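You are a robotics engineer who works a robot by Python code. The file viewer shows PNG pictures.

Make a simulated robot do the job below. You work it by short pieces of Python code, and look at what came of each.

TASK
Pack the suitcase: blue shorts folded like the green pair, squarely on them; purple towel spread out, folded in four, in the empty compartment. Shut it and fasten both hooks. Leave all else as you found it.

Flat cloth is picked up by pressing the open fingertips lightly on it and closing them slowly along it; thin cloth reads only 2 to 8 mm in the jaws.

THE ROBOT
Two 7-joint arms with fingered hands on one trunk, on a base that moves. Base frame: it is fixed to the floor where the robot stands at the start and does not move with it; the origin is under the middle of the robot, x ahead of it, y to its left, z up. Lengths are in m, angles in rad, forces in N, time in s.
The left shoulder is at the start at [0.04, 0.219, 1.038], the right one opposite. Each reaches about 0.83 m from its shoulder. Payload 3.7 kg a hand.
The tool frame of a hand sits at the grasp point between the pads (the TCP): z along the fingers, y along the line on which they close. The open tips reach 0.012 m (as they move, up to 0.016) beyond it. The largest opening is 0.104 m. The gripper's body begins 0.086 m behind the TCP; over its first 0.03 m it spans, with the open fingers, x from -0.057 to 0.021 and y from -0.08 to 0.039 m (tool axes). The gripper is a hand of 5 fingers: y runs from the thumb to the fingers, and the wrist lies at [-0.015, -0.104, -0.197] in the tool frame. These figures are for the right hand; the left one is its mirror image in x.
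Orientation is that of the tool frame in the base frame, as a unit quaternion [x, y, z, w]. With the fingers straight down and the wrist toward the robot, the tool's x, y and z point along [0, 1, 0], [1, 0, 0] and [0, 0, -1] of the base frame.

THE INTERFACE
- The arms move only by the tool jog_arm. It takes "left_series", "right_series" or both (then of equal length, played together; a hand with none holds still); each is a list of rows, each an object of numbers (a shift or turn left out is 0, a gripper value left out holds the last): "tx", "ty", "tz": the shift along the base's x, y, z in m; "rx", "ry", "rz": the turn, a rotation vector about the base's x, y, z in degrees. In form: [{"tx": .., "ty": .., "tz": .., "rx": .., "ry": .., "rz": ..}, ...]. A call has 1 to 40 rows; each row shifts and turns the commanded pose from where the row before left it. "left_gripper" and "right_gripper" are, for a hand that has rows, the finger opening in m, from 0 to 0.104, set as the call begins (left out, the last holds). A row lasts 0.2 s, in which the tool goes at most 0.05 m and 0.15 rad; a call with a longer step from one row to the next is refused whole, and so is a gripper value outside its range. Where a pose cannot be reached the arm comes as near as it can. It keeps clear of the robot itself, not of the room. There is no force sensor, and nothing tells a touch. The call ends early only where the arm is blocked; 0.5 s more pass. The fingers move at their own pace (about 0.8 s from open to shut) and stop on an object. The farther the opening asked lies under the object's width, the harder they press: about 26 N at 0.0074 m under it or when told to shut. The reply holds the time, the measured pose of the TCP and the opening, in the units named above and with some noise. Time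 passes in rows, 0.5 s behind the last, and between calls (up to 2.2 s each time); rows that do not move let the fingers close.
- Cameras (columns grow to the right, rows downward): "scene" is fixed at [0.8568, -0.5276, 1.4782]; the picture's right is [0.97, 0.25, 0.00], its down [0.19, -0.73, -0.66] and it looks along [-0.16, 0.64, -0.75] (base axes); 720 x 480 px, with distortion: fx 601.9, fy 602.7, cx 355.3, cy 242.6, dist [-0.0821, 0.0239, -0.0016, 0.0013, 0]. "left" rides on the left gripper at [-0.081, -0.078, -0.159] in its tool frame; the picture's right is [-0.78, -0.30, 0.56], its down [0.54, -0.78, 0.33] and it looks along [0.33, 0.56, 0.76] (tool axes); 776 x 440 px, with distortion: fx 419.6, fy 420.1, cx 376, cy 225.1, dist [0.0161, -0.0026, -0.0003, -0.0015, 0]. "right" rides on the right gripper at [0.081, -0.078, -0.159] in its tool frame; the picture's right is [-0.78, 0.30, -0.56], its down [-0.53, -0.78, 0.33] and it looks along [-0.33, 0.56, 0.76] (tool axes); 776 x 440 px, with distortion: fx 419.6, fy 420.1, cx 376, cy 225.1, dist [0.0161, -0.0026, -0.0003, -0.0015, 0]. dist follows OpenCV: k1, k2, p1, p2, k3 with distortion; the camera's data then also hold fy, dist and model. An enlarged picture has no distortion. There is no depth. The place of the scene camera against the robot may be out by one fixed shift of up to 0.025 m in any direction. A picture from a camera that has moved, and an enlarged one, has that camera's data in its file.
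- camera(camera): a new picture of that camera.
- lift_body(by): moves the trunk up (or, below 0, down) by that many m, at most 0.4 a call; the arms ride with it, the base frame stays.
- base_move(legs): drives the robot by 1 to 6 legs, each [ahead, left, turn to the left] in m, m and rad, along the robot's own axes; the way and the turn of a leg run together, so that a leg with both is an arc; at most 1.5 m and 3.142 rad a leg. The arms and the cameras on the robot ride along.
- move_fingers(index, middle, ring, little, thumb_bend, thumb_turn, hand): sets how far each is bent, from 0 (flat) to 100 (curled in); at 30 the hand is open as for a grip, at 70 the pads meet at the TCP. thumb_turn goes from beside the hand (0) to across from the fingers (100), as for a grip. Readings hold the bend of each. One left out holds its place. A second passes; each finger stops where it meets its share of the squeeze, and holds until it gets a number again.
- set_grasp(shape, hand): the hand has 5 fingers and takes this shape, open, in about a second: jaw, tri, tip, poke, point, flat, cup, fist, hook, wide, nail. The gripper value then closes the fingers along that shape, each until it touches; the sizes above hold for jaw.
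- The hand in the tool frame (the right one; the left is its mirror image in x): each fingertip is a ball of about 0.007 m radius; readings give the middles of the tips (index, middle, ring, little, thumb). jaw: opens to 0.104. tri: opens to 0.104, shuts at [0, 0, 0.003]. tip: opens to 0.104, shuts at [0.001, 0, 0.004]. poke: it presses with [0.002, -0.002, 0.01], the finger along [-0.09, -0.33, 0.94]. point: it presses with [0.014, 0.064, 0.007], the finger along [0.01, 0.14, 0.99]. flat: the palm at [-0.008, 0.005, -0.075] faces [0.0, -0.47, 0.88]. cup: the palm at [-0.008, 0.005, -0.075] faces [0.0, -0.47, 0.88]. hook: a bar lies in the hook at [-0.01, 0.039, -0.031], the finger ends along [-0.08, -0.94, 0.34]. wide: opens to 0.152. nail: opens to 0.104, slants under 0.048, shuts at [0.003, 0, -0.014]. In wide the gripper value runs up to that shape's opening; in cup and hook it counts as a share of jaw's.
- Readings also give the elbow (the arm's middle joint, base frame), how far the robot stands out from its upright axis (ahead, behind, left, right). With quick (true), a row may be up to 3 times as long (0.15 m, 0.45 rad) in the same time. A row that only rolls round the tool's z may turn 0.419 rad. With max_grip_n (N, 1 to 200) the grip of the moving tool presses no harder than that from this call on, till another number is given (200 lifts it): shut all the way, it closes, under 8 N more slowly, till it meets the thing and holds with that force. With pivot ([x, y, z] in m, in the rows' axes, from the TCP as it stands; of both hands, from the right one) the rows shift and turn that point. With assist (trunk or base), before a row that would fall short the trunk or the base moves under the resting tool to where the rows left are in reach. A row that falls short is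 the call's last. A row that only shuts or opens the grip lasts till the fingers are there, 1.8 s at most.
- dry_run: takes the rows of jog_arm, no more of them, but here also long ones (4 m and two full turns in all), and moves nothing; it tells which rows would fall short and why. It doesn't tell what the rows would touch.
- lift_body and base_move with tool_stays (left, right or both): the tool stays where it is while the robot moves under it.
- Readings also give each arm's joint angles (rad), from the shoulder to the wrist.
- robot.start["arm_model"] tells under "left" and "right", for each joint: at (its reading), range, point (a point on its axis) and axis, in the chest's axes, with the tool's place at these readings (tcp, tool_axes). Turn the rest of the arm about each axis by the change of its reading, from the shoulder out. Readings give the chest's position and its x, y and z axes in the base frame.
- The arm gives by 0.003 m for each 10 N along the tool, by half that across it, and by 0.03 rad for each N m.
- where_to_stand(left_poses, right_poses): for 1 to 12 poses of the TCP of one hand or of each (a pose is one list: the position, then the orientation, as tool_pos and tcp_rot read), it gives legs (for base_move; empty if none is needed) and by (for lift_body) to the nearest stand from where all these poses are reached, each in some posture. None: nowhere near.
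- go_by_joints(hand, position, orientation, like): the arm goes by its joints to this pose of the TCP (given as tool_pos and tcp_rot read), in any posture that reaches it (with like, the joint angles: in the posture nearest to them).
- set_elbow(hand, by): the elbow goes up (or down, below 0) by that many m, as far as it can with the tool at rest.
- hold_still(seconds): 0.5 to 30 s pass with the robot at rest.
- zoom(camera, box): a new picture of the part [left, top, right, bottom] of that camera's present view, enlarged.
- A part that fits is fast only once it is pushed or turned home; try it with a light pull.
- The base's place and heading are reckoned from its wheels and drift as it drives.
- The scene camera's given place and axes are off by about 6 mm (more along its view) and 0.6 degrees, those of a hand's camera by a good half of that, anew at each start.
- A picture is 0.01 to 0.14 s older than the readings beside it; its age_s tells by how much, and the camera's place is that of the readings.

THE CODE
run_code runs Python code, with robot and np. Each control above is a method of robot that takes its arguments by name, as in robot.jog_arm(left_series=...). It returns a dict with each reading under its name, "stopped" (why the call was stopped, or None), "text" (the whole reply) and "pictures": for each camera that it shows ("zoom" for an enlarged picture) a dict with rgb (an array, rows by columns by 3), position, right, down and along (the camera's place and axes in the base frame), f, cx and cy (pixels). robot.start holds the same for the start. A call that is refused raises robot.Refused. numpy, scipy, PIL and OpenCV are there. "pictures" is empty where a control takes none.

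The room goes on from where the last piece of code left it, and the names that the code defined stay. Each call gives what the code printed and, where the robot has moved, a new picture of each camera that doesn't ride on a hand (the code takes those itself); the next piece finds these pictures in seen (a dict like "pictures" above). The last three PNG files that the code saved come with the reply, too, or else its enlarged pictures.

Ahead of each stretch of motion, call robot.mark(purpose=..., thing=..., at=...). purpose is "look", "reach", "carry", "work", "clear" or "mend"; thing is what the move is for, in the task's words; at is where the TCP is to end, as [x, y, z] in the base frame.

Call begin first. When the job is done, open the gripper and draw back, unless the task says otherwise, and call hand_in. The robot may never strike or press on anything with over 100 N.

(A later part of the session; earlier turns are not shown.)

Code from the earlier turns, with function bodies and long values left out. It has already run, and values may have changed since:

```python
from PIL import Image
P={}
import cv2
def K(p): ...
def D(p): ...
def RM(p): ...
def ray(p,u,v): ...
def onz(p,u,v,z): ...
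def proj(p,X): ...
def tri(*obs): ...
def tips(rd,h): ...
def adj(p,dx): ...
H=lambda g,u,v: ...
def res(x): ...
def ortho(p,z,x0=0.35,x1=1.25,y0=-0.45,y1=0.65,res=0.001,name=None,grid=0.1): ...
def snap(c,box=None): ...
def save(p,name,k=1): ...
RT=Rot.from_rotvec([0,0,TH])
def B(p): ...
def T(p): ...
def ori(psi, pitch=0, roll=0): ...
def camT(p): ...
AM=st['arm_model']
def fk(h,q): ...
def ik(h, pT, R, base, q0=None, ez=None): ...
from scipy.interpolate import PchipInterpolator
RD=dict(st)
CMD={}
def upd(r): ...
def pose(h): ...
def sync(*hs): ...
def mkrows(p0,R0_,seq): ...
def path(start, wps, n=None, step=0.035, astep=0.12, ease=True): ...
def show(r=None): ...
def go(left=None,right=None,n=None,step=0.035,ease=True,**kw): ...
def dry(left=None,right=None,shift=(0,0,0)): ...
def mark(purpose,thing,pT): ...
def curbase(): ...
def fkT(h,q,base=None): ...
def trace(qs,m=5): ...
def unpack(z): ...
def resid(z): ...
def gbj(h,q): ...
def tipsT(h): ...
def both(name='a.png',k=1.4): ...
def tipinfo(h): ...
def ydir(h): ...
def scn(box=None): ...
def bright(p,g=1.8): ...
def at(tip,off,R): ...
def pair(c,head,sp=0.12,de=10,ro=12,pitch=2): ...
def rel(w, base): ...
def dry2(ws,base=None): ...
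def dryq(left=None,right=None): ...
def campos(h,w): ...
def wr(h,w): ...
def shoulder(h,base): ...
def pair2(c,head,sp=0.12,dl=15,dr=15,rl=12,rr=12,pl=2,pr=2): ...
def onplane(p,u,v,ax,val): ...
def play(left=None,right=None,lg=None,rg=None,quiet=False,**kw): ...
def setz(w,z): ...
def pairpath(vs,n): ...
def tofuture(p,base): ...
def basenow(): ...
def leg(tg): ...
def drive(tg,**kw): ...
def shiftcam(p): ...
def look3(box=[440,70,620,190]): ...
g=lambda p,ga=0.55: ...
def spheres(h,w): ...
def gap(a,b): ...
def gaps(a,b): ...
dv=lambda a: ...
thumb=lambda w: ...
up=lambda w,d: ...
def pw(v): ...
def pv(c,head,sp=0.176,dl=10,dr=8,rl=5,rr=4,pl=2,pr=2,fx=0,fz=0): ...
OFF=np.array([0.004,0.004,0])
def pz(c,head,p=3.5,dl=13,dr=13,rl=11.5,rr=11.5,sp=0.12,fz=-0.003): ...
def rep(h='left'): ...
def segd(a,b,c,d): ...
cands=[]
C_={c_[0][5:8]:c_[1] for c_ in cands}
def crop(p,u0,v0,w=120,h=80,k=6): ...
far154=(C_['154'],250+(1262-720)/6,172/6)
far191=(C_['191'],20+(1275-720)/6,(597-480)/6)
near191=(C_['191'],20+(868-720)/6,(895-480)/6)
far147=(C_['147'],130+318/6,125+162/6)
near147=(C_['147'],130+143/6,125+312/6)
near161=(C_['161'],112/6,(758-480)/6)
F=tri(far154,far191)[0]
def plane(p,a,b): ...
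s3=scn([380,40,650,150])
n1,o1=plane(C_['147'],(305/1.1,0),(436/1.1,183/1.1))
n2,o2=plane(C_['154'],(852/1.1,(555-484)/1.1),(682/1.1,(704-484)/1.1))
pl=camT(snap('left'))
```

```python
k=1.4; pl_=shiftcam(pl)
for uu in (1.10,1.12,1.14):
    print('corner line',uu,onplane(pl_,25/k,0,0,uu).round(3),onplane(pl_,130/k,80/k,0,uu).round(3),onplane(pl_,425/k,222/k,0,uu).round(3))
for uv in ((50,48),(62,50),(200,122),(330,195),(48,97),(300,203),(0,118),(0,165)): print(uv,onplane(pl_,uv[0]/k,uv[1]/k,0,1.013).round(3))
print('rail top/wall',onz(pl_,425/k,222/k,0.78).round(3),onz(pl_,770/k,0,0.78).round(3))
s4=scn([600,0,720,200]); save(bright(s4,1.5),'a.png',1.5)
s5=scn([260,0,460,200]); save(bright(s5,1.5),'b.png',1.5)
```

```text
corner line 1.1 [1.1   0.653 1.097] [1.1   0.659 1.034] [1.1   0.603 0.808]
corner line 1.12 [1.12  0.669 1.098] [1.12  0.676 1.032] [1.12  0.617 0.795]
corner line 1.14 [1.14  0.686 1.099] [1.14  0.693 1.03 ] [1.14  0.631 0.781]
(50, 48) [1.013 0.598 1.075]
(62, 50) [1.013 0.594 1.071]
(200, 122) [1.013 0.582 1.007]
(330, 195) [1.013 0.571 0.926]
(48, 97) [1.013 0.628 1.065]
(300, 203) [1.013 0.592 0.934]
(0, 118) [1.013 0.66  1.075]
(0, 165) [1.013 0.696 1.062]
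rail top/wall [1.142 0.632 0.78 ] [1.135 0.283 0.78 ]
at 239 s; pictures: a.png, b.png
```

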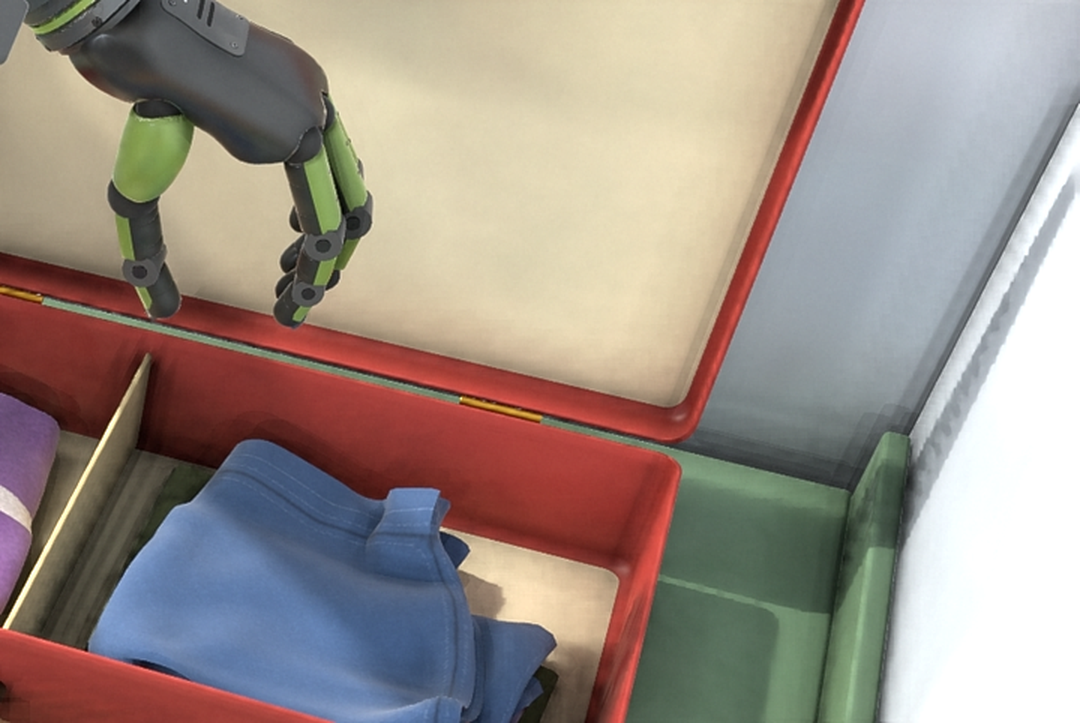

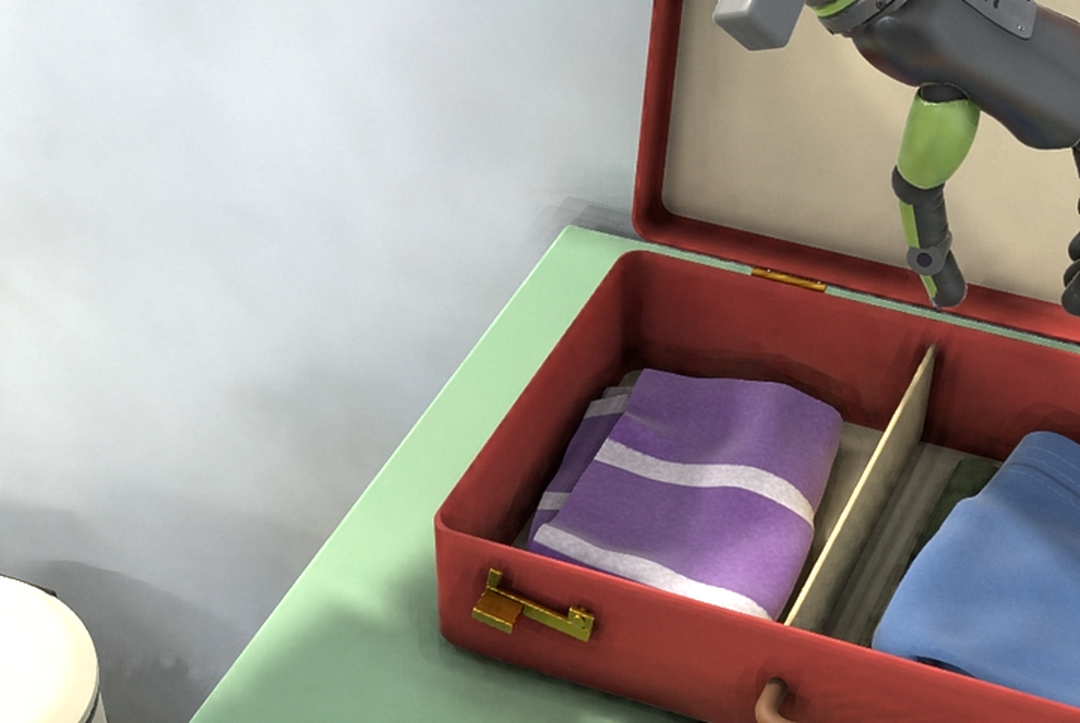

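```python
HG=np.array([0,0.553,0.823])-OFF*[0,1,0]   # hinge, told
def lidpt(u,rho,n,a):
    a=np.radians(a); r=np.array([0,-np.cos(a),np.sin(a)]); nn=np.array([0,np.sin(a),np.cos(a)])
    return HG+[u,0,0]+rho*r+n*nn
def lidco(p,a):
    a=np.radians(a); d=np.array(p)-HG; return np.array([d[0],d@[0,-np.cos(a),np.sin(a)],d@[0,np.sin(a),np.cos(a)]])
W=0.055
TH_=[0,-(W/2+0.0085),0.003]; FI=[0.011,W/2+0.0085,0.005]
def cage(u,a,psi,p,rho,n,roll=0): return at(lidpt(u,rho,n,a),TH_,ori(psi,p,roll))
for u0 in (0.76,):
    K_=[(100.4,80,10,0.213,-0.023),(85,76,6,0.228,-0.02),(65,68,12,0.238,-0.016),(45,60,25,0.24,-0.013),(25,54,38,0.24,-0.011),(12,50,46,0.24,-0.01),(4.5,48,50,0.243,-0.008)]
    ws=[cage(u0,*k_) for k_ in K_]
    q=np.array(RD['left_joint angles'])
    pre=[(np.array([0.76,0.46,1.10]),ori(45,15,0)),up(ws[0],0.06)]
    for w in pre+ws:
        q,e,pts=ik('left',w[0],w[1],curbase(),q); print(w[0].round(3),q.round(2),e,pts[3].round(2),pts[5].round(2))
    for w,k_ in zip(ws,K_): print(k_[0],'finger',lidco(w[0]+(RT.inv()*w[1]).apply(FI),k_[0]).round(3))
    r=dryq(path(CMD['left'],pre+ws,36))
```

```text
[0.76 0.46 1.1 ] [ 2.04  1.22 -1.7   1.97  0.93 -1.71  1.38] 0.0 [0.43 0.55 1.19] [0.64 0.36 1.26]
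[0.766 0.599 1.106] [ 2.03  1.11 -1.74  1.41  0.88 -1.85  1.46] 0.0 [0.45 0.53 1.2 ] [0.73 0.47 1.28]
[0.766 0.599 1.046] [ 1.93  1.16 -1.78  1.49  0.87 -1.77  1.58] 0.0 [0.45 0.54 1.18] [0.73 0.47 1.22]
[0.769 0.544 1.055] [ 1.94  1.12 -1.74  1.57  0.97 -1.84  1.61] 0.0 [0.46 0.54 1.19] [0.72 0.43 1.24]
[0.773 0.466 1.042] [ 1.91  1.05 -1.76  1.8   0.92 -1.89  1.76] 0.0 [0.48 0.52 1.19] [0.71 0.34 1.21]
[0.776 0.397 1.001] [ 1.8   0.91 -1.85  2.    0.7  -1.97  1.98] 0.0 [0.52 0.5  1.18] [0.67 0.25 1.14]
[0.776 0.348 0.939] [ 1.83  0.61 -2.27  2.03  0.63 -1.98  2.4 ] 0.0 [0.57 0.43 1.19] [0.64 0.19 1.03]
[0.775 0.33  0.891] [ 1.78  0.37 -2.52  1.96  0.64 -1.98  2.68] 0.0 [0.61 0.36 1.18] [0.63 0.18 0.95]
[0.774 0.322 0.864] [ 1.68  0.33 -2.54  1.87  0.57 -1.98  2.7 ] 0.0094 [0.61 0.35 1.15] [0.63 0.17 0.92]
100.4 finger [0.762 0.236 0.046]
85 finger [0.767 0.227 0.053]
65 finger [0.776 0.22  0.053]
45 finger [0.784 0.216 0.052]
25 finger [0.785 0.21  0.05 ]
12 finger [0.785 0.205 0.049]
4.5 finger [0.784 0.204 0.049]
['left hand would fall short: row 36 (row 36: joint 3, 6 at its end (1 is at the shoulder); short by 0.008 m and 0.017 rad; another posture of the arm reaches the last pose; with assist the robot looks for a place from which the rows are in reach)']
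at 239 s; pictures: scene
```

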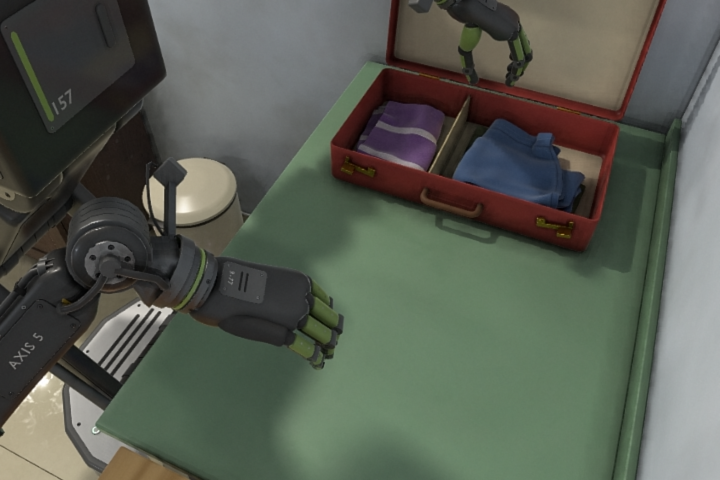

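```python
def handpts(h,w_,wd):
    d=wd/2+0.0085; m=1 if h=='left' else -1; S_={}
    S_['thumb']=[([0,-d,0.003],0.007),([0,-d-0.005,-0.009],0.009),([0,-d-0.010,-0.02],0.011),([0,-d*0.7-0.022,-0.04],0.011)]
    S_['tbase']=[([0,-d*0.5-0.033,-0.058],0.014),([0.002,-0.058,-0.078],0.02),([0.01,-0.06,-0.11],0.025)]
    S_['fing']=[([x,d+dy,z+dz],r) for x,dz in((-0.006,0),(0.011,0),(0.028,-0.004),(0.043,-0.017)) for dy,z,r in((0,0.004,0.007),(0.012,-0.018,0.009),(0.016,-0.043,0.01))]
    S_['palm']=[([x,y,z],0.022) for x in(0,0.018,0.036) for y,z in((0.018,-0.088),(-0.01,-0.105),(-0.04,-0.128),(-0.065,-0.15))]
    S_['wrist']=[([0.015,-0.104,-0.197],0.05),([0.015,-0.08,-0.165],0.04)]
    S_['cam']=[([-0.081,-0.085,-0.168],0.027)]
    R=RT.inv()*w_[1]
    return {k:[(w_[0]+R.apply([m*p[0],p[1],p[2]]),r) for p,r in v] for k,v in S_.items()}
def boxd(p,lo,hi):
    q=np.maximum(np.array(lo)-p,p-np.array(hi)); return np.linalg.norm(np.maximum(q,0))+min(q.max(),0)
def clear(h,w_,wd,a):
    out={}
    for k,v in handpts(h,w_,wd).items():
        lid=min(boxd(lidco(p,a),[0.566,0,0],[1.009,0.254,0.031])-r for p,r in v)
        base=min(min(boxd(p+OFF,[0.57,0.30,0.748],[1.013,0.55,0.822]),boxd(p+OFF,[0.74,0.262,0.783],[0.84,0.30,0.797]),boxd(p+OFF,[0.595,0.272,0.785],[0.657,0.30,0.815]))-r for p,r in v)
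        wall=min(0.685-p[1]-OFF[1]-r for p,r in v); tab=min(p[2]-r-0.748 for p,r in v)
        out[k]=(round(lid*1000),round(min(base,tab)*1000),round(wall*1000))
    return out
u0=0.77
K_=[(100.4,78,10,0.213,-0.024),(85,72,6,0.228,-0.021),(65,62,12,0.238,-0.017),(45,54,24,0.24,-0.014),(25,46,35,0.24,-0.012),(12,42,42,0.24,-0.011),(4.5,40,45,0.243,-0.009)]
ws=[cage(u0,*k_) for k_ in K_]
for w,k_ in zip(ws,K_): print(k_[0],clear('left',w,W,k_[0]))
pre=[(np.array([0.775,0.46,1.09]),ori(45,15,0)),up(ws[0],0.065)]
out=(ws[-1][0]+[-0.005,-0.035,0.0],ws[-1][1])
pth=path(CMD['left'],pre+ws[:1],20)
print([ (min(v[0] for v in clear('left',w,W,100.4).values()),min(v[2] for v in clear('left',w,W,100.4).values())) for w in pth])
r=dryq(path(CMD['left'],pre+ws+[out],38))
```

```text
100.4 {'thumb': (17, 209, 110), 'tbase': (46, 258, 128), 'fing': (3, 235, 24), 'palm': (41, 297, 51), 'wrist': (117, 333, 145), 'cam': (148, 348, 183)}
85 {'thumb': (14, 219, 166), 'tbase': (36, 271, 179), 'fing': (8, 228, 73), 'palm': (44, 300, 98), 'wrist': (113, 349, 186), 'cam': (147, 364, 234)}
65 {'thumb': (9, 203, 241), 'tbase': (34, 252, 258), 'fing': (5, 217, 153), 'palm': (43, 288, 179), 'wrist': (111, 325, 270), 'cam': (154, 340, 333)}
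45 {'thumb': (4, 154, 305), 'tbase': (29, 196, 329), 'fing': (3, 182, 228), 'palm': (41, 244, 258), 'wrist': (98, 256, 351), 'cam': (155, 277, 425)}
25 {'thumb': (-2, 85, 348), 'tbase': (20, 119, 375), 'fing': (3, 125, 282), 'palm': (37, 173, 313), 'wrist': (73, 171, 399), 'cam': (147, 212, 483)}
12 {'thumb': (-6, 33, 362), 'tbase': (13, 64, 390), 'fing': (4, 81, 301), 'palm': (32, 114, 334), 'wrist': (56, 109, 415), 'cam': (137, 166, 503)}
4.5 {'thumb': (-6, 4, 368), 'tbase': (12, 36, 396), 'fing': (5, 54, 310), 'palm': (32, 82, 342), 'wrist': (50, 76, 420), 'cam': (134, 143, 510)}
[(97, 199), (98, 197), (99, 193), (98, 189), (97, 183), (94, 177), (91, 170), (88, 162), (83, 154), (73, 140), (56, 117), (39, 91), (31, 66), (34, 44), (38, 30), (36, 24), (32, 24), (18, 24), (0, 24), (3, 24)]
['every row is in reach']
at 239 s; pictures: scene
```

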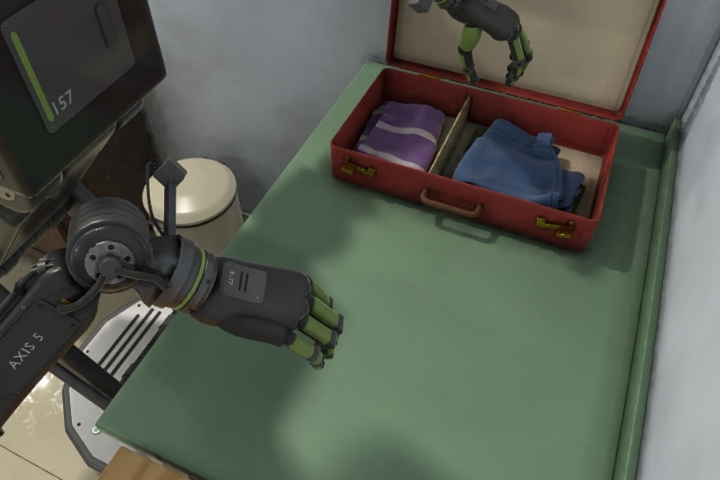

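```python
W=0.064; TH_=[0,-(W/2+0.0085),0.003]
K_=[(100.4,78,10,0.211,-0.029),(85,72,6,0.226,-0.028),(65,62,12,0.236,-0.022),(45,54,24,0.238,-0.016),(25,46,35,0.238,-0.013),(12,42,42,0.239,-0.012),(5,40,45,0.242,-0.011)]
ws=[cage(u0,*k_) for k_ in K_]
for w,k_ in zip(ws,K_): print(k_[0],w[0].round(3),clear('left',w,W,k_[0]))
pre=[(np.array([0.775,0.45,1.08]),ori(45,15,0)),(np.array([0.775,0.53,1.115]),ori(66,12,0)),up(ws[0],0.068)]
r=dryq(path(CMD['left'],pre+ws,38))
mark('reach','suitcase lid',ws[0][0])
go(left=pre,n=14,lg=W)
pl=camT(snap('left')); save(bright(pl,1.6),'a.png',1.5)
```

```text
100.4 [0.778 0.597 1.046] {'thumb': (22, 207, 115), 'tbase': (48, 258, 131), 'fing': (6, 237, 21), 'palm': (41, 296, 52), 'wrist': (117, 332, 146), 'cam': (149, 347, 184)}
85 [0.782 0.539 1.053] {'thumb': (21, 217, 173), 'tbase': (38, 269, 181), 'fing': (9, 226, 71), 'palm': (42, 298, 100), 'wrist': (112, 347, 189), 'cam': (147, 362, 237)}
65 [0.788 0.464 1.039] {'thumb': (14, 199, 245), 'tbase': (33, 249, 260), 'fing': (8, 214, 149), 'palm': (40, 285, 179), 'wrist': (108, 322, 270), 'cam': (152, 337, 333)}
45 [0.791 0.398 0.999] {'thumb': (5, 151, 305), 'tbase': (27, 195, 327), 'fing': (9, 183, 221), 'palm': (40, 243, 255), 'wrist': (95, 255, 347), 'cam': (152, 276, 421)}
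25 [0.792 0.35  0.937] {'thumb': (-3, 83, 346), 'tbase': (18, 118, 372), 'fing': (9, 128, 275), 'palm': (38, 174, 309), 'wrist': (70, 171, 395), 'cam': (144, 211, 479)}
12 [0.791 0.332 0.89 ] {'thumb': (-6, 32, 361), 'tbase': (12, 64, 388), 'fing': (10, 85, 296), 'palm': (33, 115, 331), 'wrist': (54, 110, 412), 'cam': (135, 166, 500)}
5 [0.79  0.324 0.864] {'thumb': (-6, 4, 367), 'tbase': (10, 37, 394), 'fing': (10, 61, 305), 'palm': (33, 84, 339), 'wrist': (49, 77, 417), 'cam': (132, 143, 507)}
['every row is in reach']
left T [0.7781 0.5979 1.1136] err [-0.   0.8 -0.2] aerr 0.8 w 0.0629 elb [0.46 0.53 1.21] q [2.044, 1.098, -1.749, 1.386, 0.878, -1.82, 1.414]
right T [ 0.7188 -0.1094  0.9197] err [-1.2  0.6 -0.3] aerr 0.3 w 0.0393 elb [ 0.45 -0.4   0.95] q [0.604, 0.78, -0.565, 2.265, 0.738, -1.379, 0.625]
t 242.2 base [0.2741, -0.003, -0.164] chest [0.2729, -0.0033, 1.135]
at 242 s; pictures: scene, a.png
```

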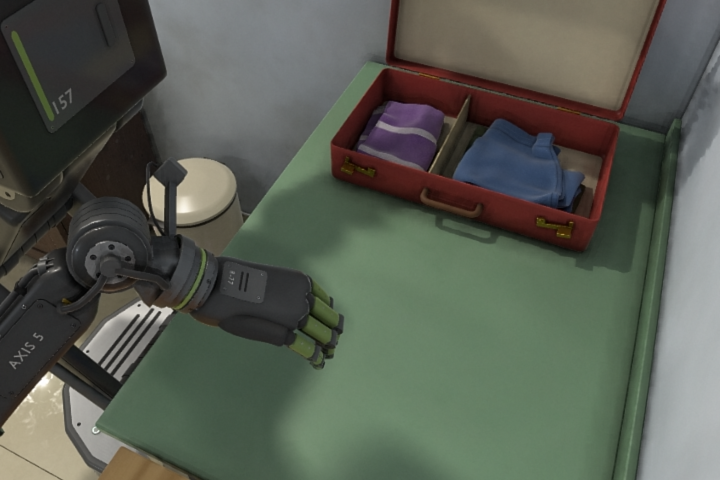

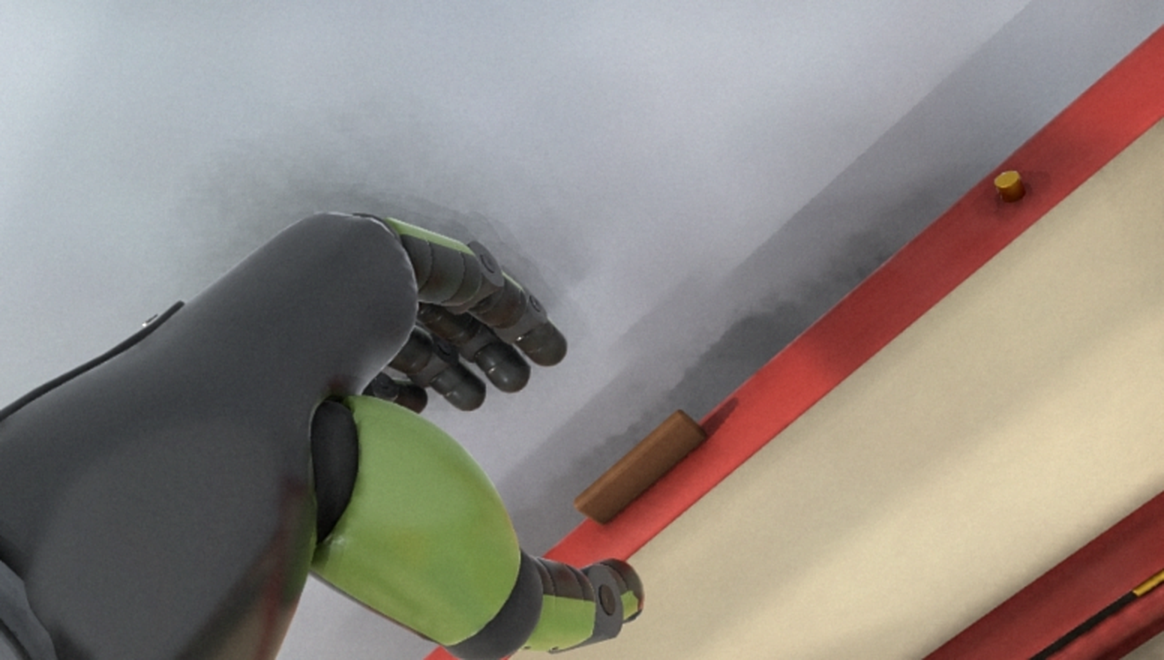

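```python
k=1.5
def onrho(p,u,v,rho,a):
    o,d=ray(p,u,v); r=np.array([0,-np.cos(np.radians(a)),np.sin(np.radians(a))]); t=(rho-(o-HG)@r)/(d@r); return o+t*d
for n,uv,rho in(('rim',(630,557),0.254),('rim',(900,335),0.254),('rim',(1160,123),0.254),('outer',(548,556),0.254),('outer',(850,297),0.254),('outer',(1160,30),0.254),('peg base',(1012,194),0.254),('tab base far',(706,437),0.254),('tab base near',(604,524),0.254),('tab top far',(684,411),0.271)):
    X=onrho(pl,uv[0]/k,uv[1]/k,rho,100.4); print(n,X.round(3),lidco(X,100.4).round(3))
print('hinge',onz(pl,1150/k,583/k,0.823).round(3)); print([lidco(t,100.4).round(3).tolist() for t in tipsT('left')])
```

```text
rim [0.765 0.582 1.075] [ 0.765  0.254 -0.013]
rim [0.873 0.581 1.075] [ 0.873  0.254 -0.015]
rim [0.956 0.58  1.076] [ 0.956  0.254 -0.016]
outer [0.735 0.606 1.071] [0.735 0.254 0.011]
outer [0.874 0.605 1.071] [0.874 0.254 0.01 ]
outer [0.986 0.605 1.071] [0.986 0.254 0.01 ]
peg base [0.925 0.594 1.073] [ 0.925  0.254 -0.001]
tab base far [0.808 0.6   1.072] [0.808 0.254 0.005]
tab base near [0.761 0.6   1.072] [0.761 0.254 0.005]
tab top far [0.81  0.601 1.089] [0.81  0.271 0.003]
hinge [0.903 0.538 0.823]
[[0.792, 0.305, 0.032], [0.776, 0.305, 0.034], [0.76, 0.311, 0.038], [0.746, 0.322, 0.038], [0.77, 0.278, -0.039]]
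at 242 s; pictures: none, as the robot has not moved
```

```python
print((proj(pl,tipsT('left'))*1.5).round())
print('seen: index (545,345) middle (507,371) ring (463,389)')
HG=np.array([0,0.541,0.823])
for n,uv,rho in(('rim',(630,557),0.254),('outer',(850,297),0.254)):
    X=onrho(pl,uv[0]/k,uv[1]/k,rho,100); print(n,X.round(3),lidco(X,100).round(3))
```

```text
[[555. 348.]
 [519. 374.]
 [476. 390.]
 [423. 400.]
 [619. 585.]]
seen: index (545,345) middle (507,371) ring (463,389)
rim [0.764 0.583 1.074] [ 0.764  0.254 -0.003]
outer [0.874 0.606 1.069] [0.874 0.254 0.021]
at 242 s; pictures: none, as the robot has not moved
```

```python
HG=np.array([0,0.542,0.823])
def arc(a0,a1,n):
    Kk=np.array(K_)[::-1]; f=PchipInterpolator(Kk[:,0],Kk[:,1:]); s=np.arange(1,n+1)/n; s=0.6*s+0.4*(1-np.cos(np.pi*s))/2
    return [cage(u0,a,*f(a)) for a in a0+(a1-a0)*s]
w0=cage(u0,*K_[0])
mark('reach','suitcase lid',w0[0])
go(left=[(w0[0]+[0,0.003,0.035],w0[1]),w0],n=5,lg=W)
A_=arc(100.4,62,12)
mark('work','suitcase lid',cage(u0,*K_[-1])[0])
play(A_,lg=W)
pl=camT(snap('left')); save(bright(pl,1.6),'a.png',1.5)
```

```text
left T [0.7782 0.5906 1.0454] err [ 0.   0.5 -0.4] aerr 0.7 w 0.0629 elb [0.45 0.54 1.18] q [1.906, 1.15, -1.754, 1.494, 0.857, -1.758, 1.555]
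right T [ 0.7189 -0.1093  0.9197] err [-1.1  0.7 -0.3] aerr 0.3 w 0.0393 elb [ 0.45 -0.4   0.95] q [0.604, 0.78, -0.565, 2.265, 0.738, -1.379, 0.625]
t 243.8 base [0.2741, -0.003, -0.164] chest [0.273, -0.0033, 1.135]
left T [0.7894 0.4457 1.0345] err [ 0.5 -0.5  0.3] aerr 0.7 w 0.0641 elb [0.48 0.52 1.19] q [1.911, 1.035, -1.787, 1.838, 0.883, -1.806, 1.721]
right T [ 0.7191 -0.1098  0.9194] err [-0.9  0.2 -0.6] aerr 0.3 w 0.0393 elb [ 0.45 -0.4   0.95] q [0.606, 0.78, -0.565, 2.265, 0.74, -1.381, 0.625]
t 246.5 base [0.2741, -0.0031, -0.164] chest [0.273, -0.0039, 1.1342]
at 247 s; pictures: scene, a.png
```

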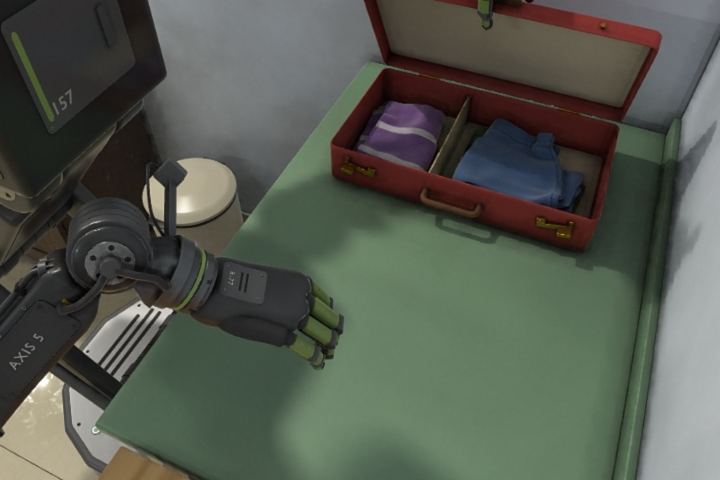

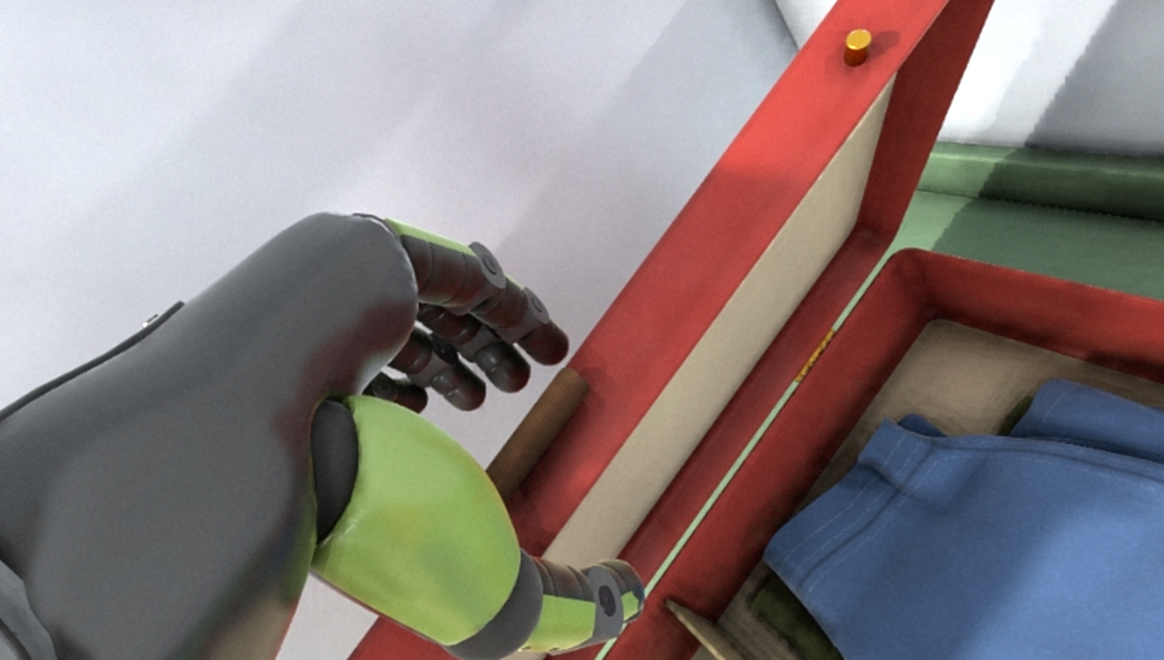

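```python
play(arc(62,13,14),lg=W)
pl=camT(snap('left')); save(bright(pl,1.6),'a.png',1.5)
P['s']=scn([380,90,560,230]); save(bright(P['s'],1.5),'b.png',2); print(tipsT('left').round(3))
```

```text
left T [0.7914 0.3239 0.8944] err [ 0.4 -1.7  0.4] aerr 0.7 w 0.0643 elb [0.57 0.44 1.12] q [1.543, 0.693, -2.121, 2.021, 0.187, -1.962, 2.215]
right T [ 0.7189 -0.1107  0.9196] err [-1.1 -0.7 -0.4] aerr 0.3 w 0.0393 elb [ 0.45 -0.4   0.95] q [0.607, 0.78, -0.565, 2.267, 0.74, -1.381, 0.627]
t 249.9 base [0.2741, -0.0031, -0.164] chest [0.273, -0.0049, 1.1338]
[[0.819 0.341 0.918]
 [0.807 0.353 0.918]
 [0.796 0.364 0.922]
 [0.781 0.37  0.931]
 [0.771 0.306 0.866]]
at 250 s; pictures: scene, a.png, b.png
```

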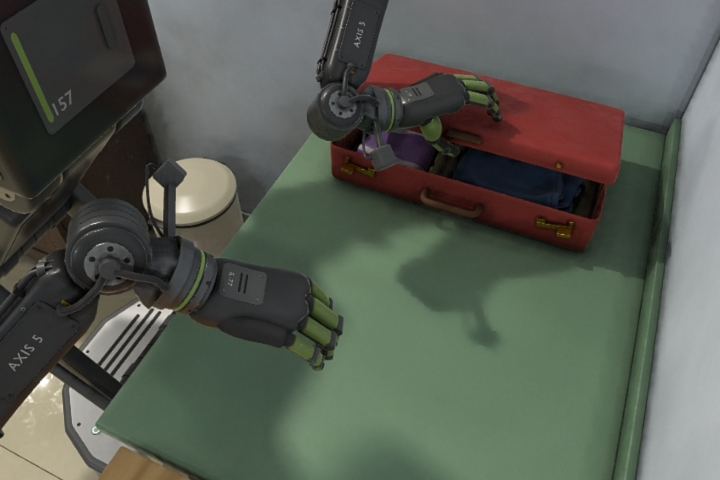

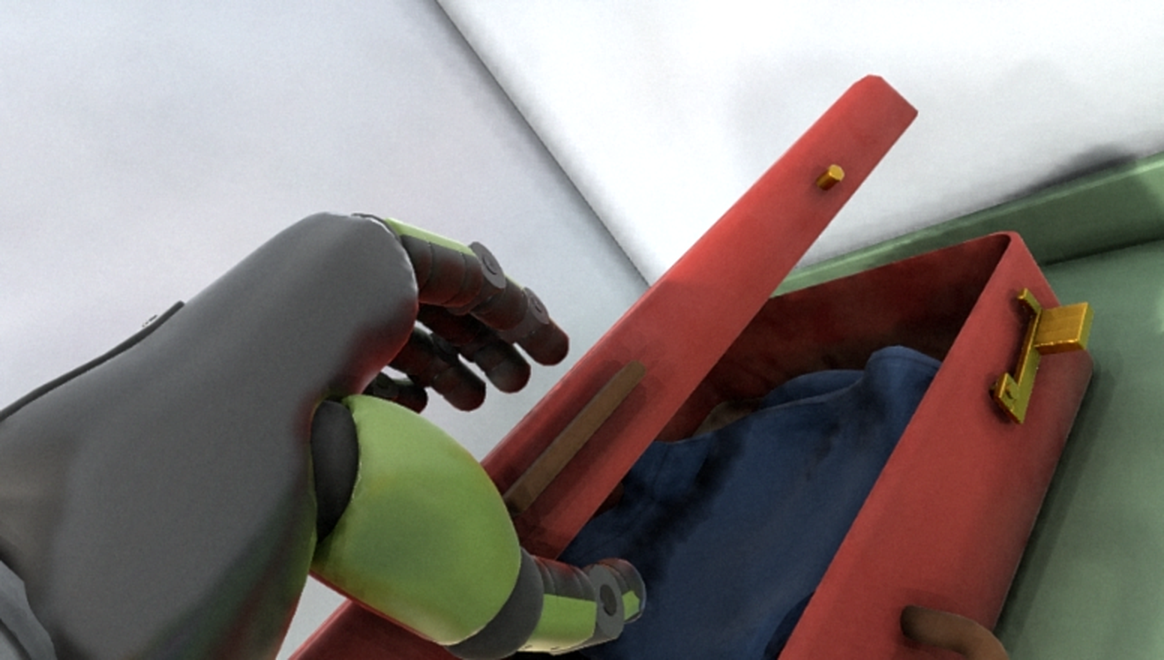

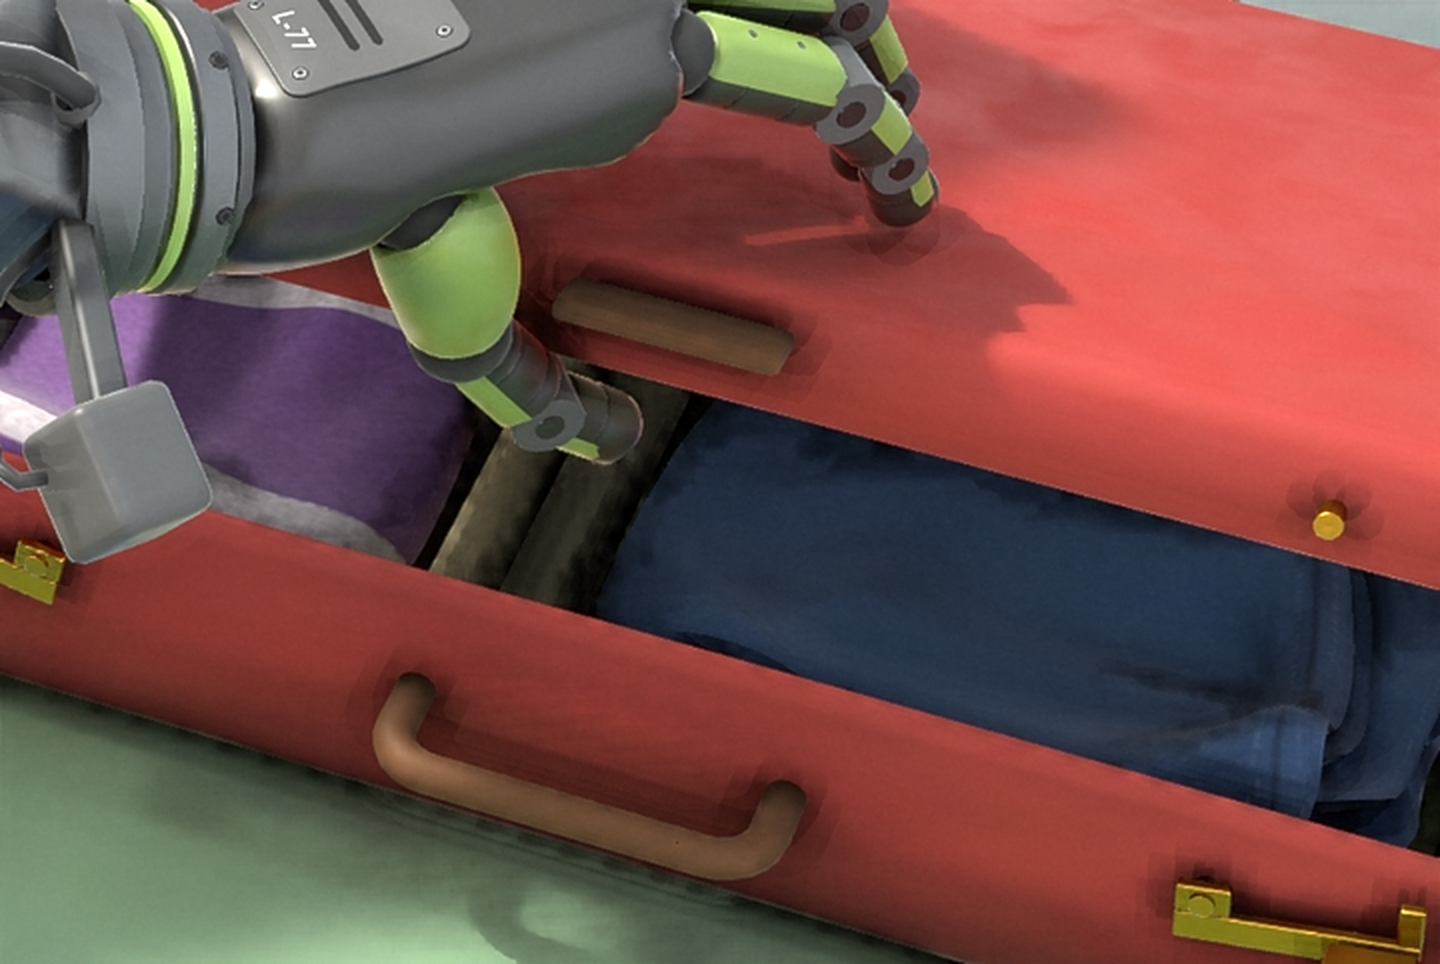

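```python
Re=ori(37,43,0)
E=[at([0.775,0.300,0.846],TH_,ori(39,43,0)),at([0.781,0.292,0.838],TH_,Re),at([0.786,0.280,0.836],TH_,Re),at([0.786,0.279,0.825],TH_,Re),at([0.784,0.255,0.826],TH_,ori(34,42,0))]
pth=path(CMD['left'],E,14); r=dryq(pth)
print([clear('left',w,W,0)['fing'][0] for w in pth],[clear('left',w,W,0)['tbase'][:2] for w in pth])
if 'every row' in r['text']:
    mark('work','suitcase lid',E[-1][0]); play(pth,lg=W)
    pl=camT(snap('left')); save(bright(pl,1.6),'a.png',1.5)
    P['s']=scn([320,90,620,260]); save(bright(P['s'],1.5),'b.png',2)
```

```text
['every row is in reach']
[53, 48, 43, 39, 34, 31, 30, 29, 20, 18, 18, 18, 18, 18] [(32, 65), (27, 60), (23, 56), (20, 52), (19, 49), (19, 49), (25, 52), (28, 54), (26, 48), (27, 48), (30, 51), (35, 54), (41, 56), (48, 59)]
left T [0.8072 0.2708 0.8552] err [-0.1  0.1 -0.1] aerr 0.7 w 0.0636 elb [0.59 0.41 1.09] q [1.466, 0.557, -2.162, 1.918, 0.106, -1.89, 2.251]
right T [ 0.7189 -0.1104  0.9195] err [-1.1 -0.4 -0.5] aerr 0.3 w 0.0393 elb [ 0.45 -0.4   0.95] q [0.606, 0.782, -0.565, 2.267, 0.74, -1.381, 0.625]
t 253.4 base [0.2741, -0.003, -0.164] chest [0.273, -0.0046, 1.1341]
at 253 s; pictures: scene, a.png, b.png
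```

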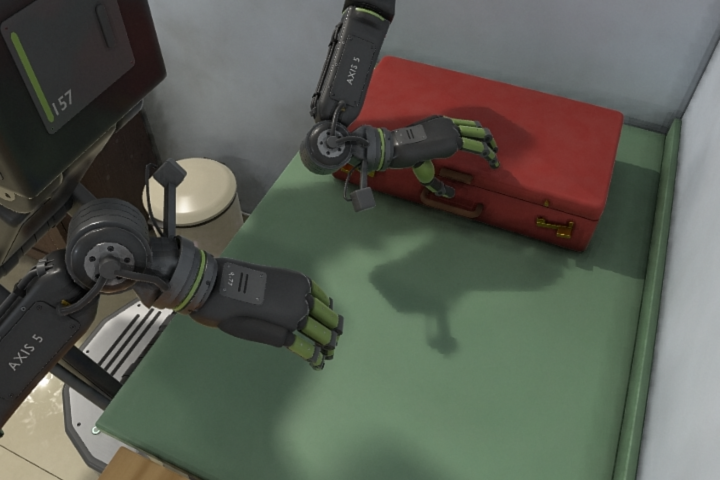

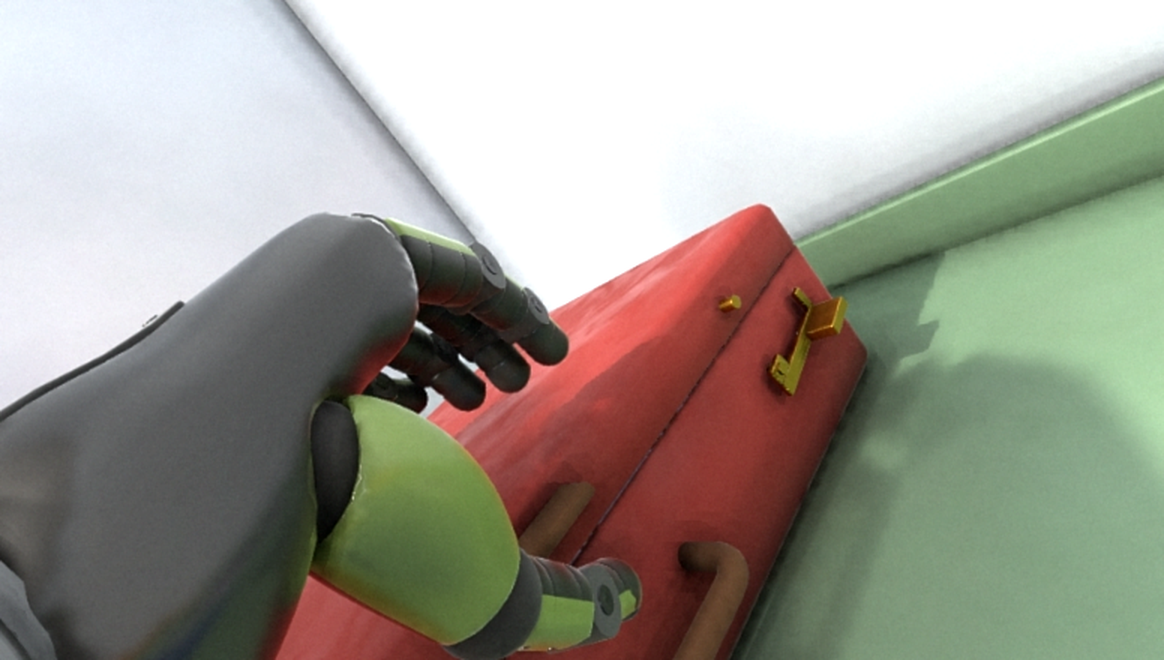

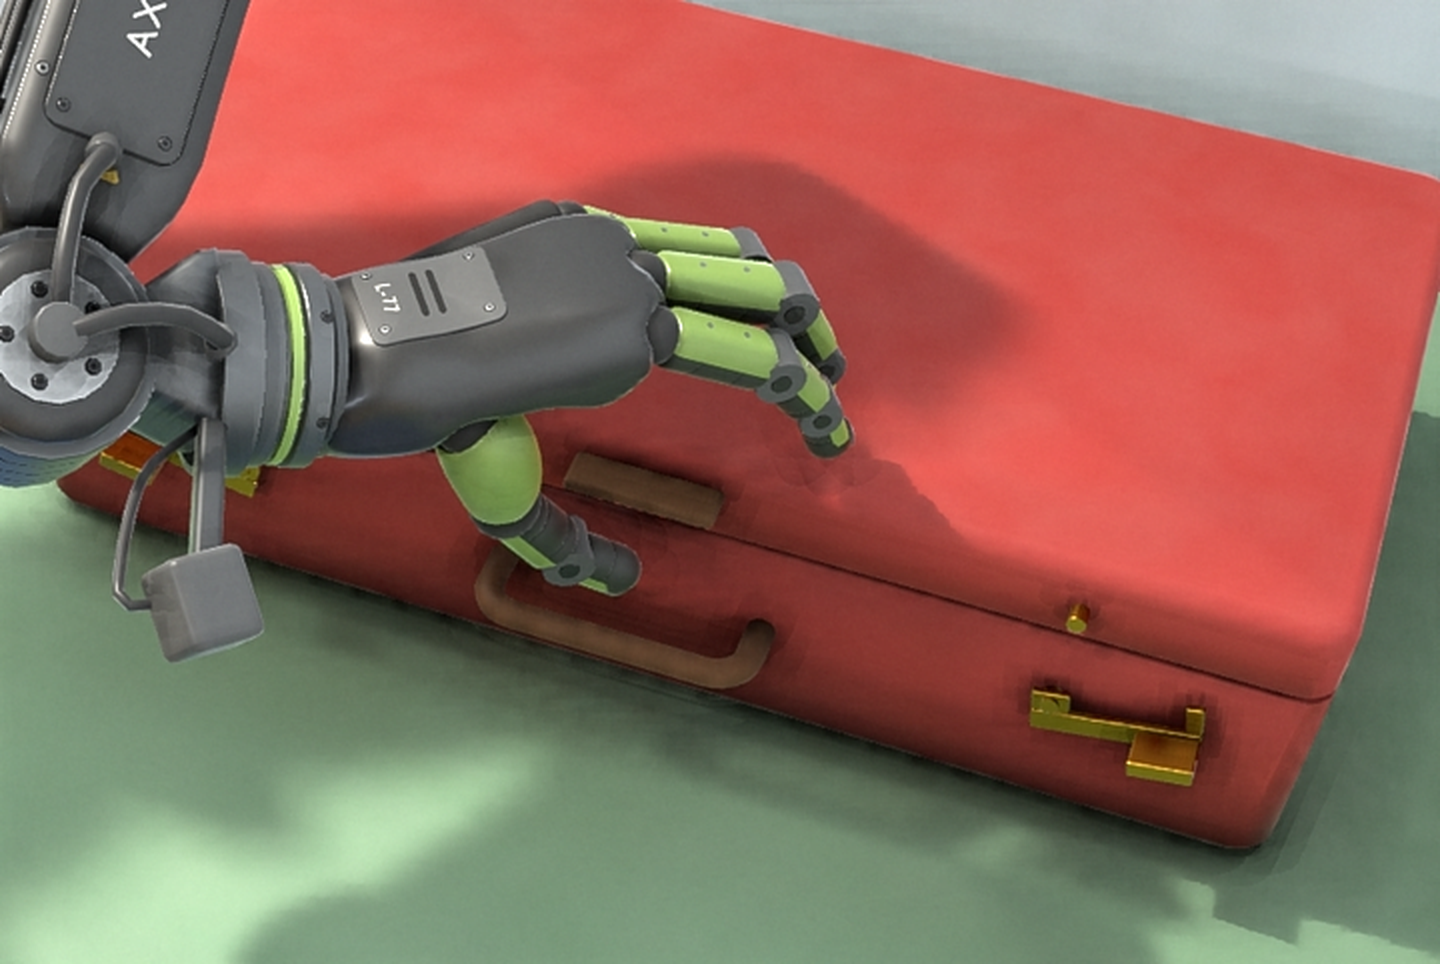

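```python
sB=scn([525,190,590,245]); save(bright(sB,1.6),'a.png',1.6)
lB=camT(snap('left',[465,180,585,275])); save(bright(lB,1.8),'b.png',1.6)
print(tipsT('left').round(4))
```

```text
[[0.8366 0.2835 0.8787]
 [0.8268 0.2968 0.8787]
 [0.8169 0.3094 0.8831]
 [0.8033 0.318  0.8922]
 [0.7843 0.2561 0.8267]]
at 253 s; pictures: a.png, b.png
```

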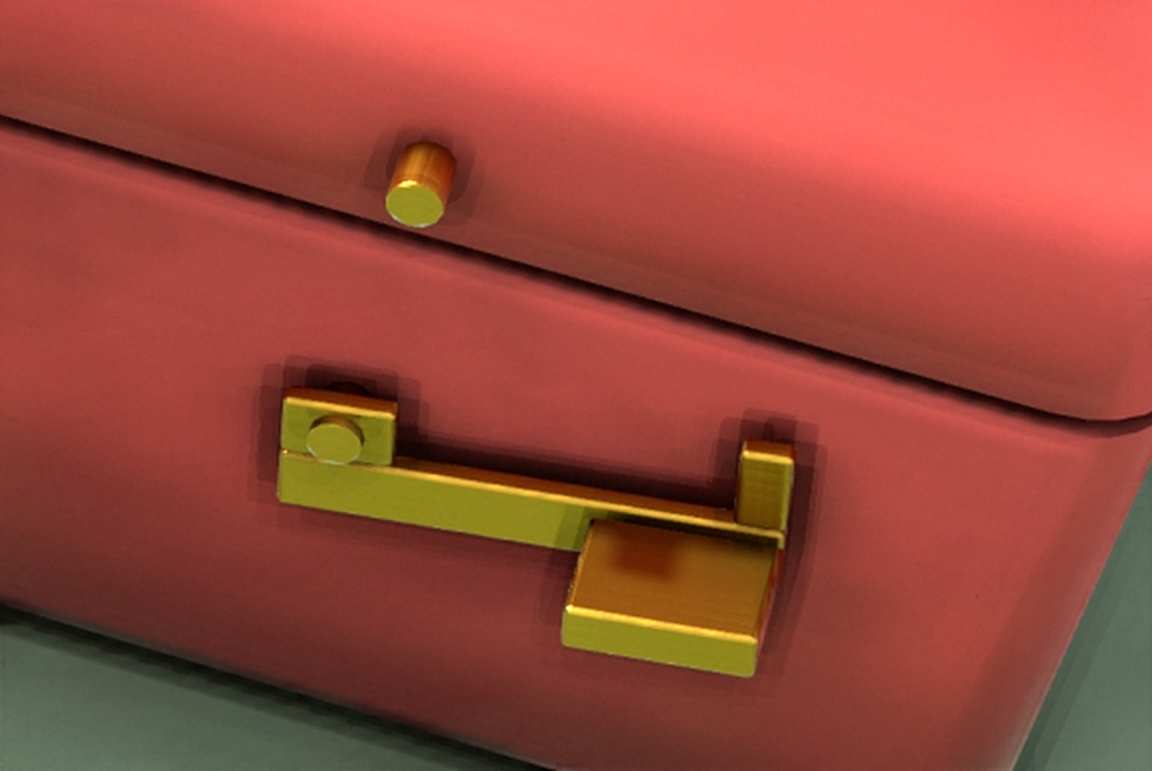

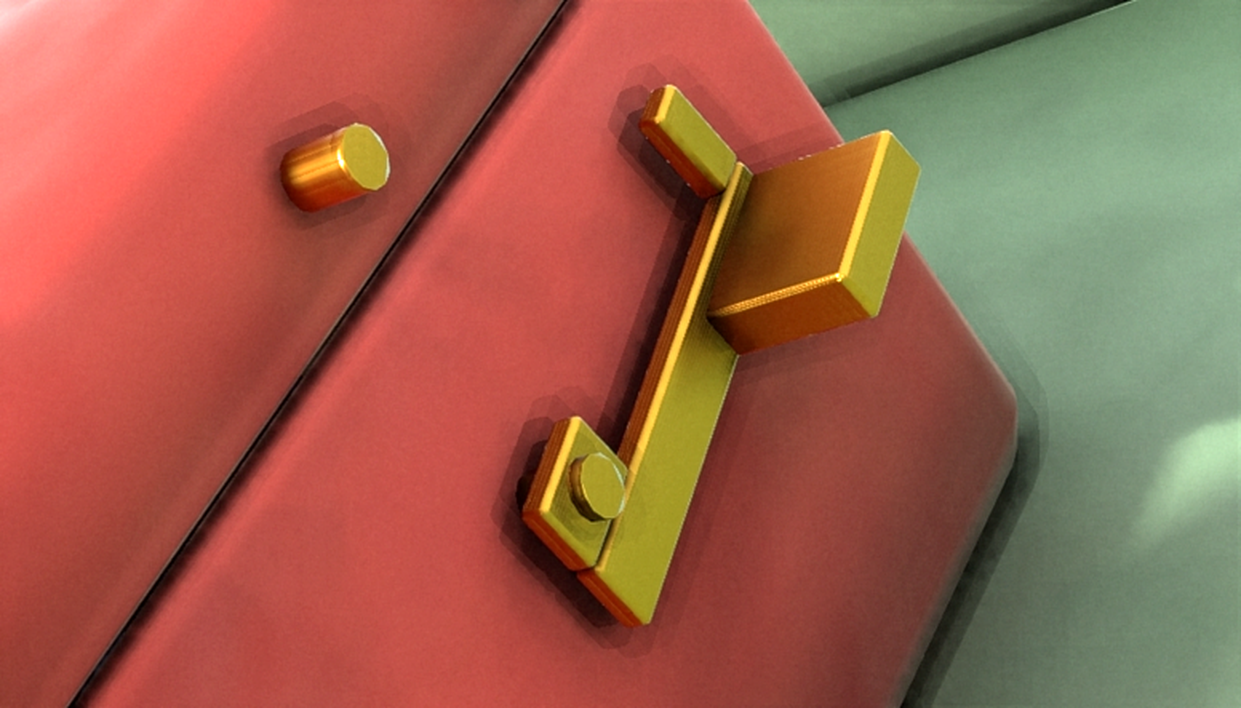

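```python
k=1.6; lb=shiftcam(lB)
pts_={'pivot':((335,441),(601,486)),'peg':((415,205),(365,157)),'tab top in':((568,607),(838,277)),'tab top out':((757,638),(888,133)),'tab bot in':((562,643),(875,316)),'tab bot out':((753,677),(920,166)),'tip':((794,455),(672,86)),'heel':((279,499),(647,624)),'tabroot':((590,522),(710,318))}
for n,(a,b) in pts_.items(): print(n,tri((sB,a[0]/k,a[1]/k),(lb,b[0]/k,b[1]/k)))
print('seam',onplane(sB,400/k,235/k,1,0.298).round(4),onplane(lb,400/k,230/k,1,0.298).round(4))
# left thumb in scene picture
s6=scn([400,160,480,215]); print(proj(s6,tipsT('left')[4]+OFF)*1.6, proj(s6,tipsT('left')[4])*1.6); save(bright(s6,1.8),'a.png',1.6)
```

```text
pivot (array([0.933 , 0.2913, 0.794 ]), [0.0006, 0.0006])
peg (array([0.9327, 0.2903, 0.8325]), [0.0003, 0.0003])
tab top in (array([0.9615, 0.278 , 0.7926]), [0.0008, 0.0008])
tab top out (array([0.9809, 0.2777, 0.796 ]), [0.0011, 0.0011])
tab bot in (array([0.9623, 0.2777, 0.7872]), [0.0009, 0.0009])
tab bot out (array([0.982 , 0.2774, 0.7909]), [0.0009, 0.0009])
tip (array([0.9787, 0.2926, 0.8095]), [0.0011, 0.0011])
heel (array([0.9293, 0.2935, 0.7808]), [0.0006, 0.0006])
tabroot (array([0.9613, 0.2919, 0.7924]), [0.0007, 0.0007])
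seam [0.9324 0.298  0.8209] [0.9403 0.298  0.8211]
[[686.18028216 466.86974533]] [[639.95420993 480.13575868]]
at 253 s; pictures: a.png
```

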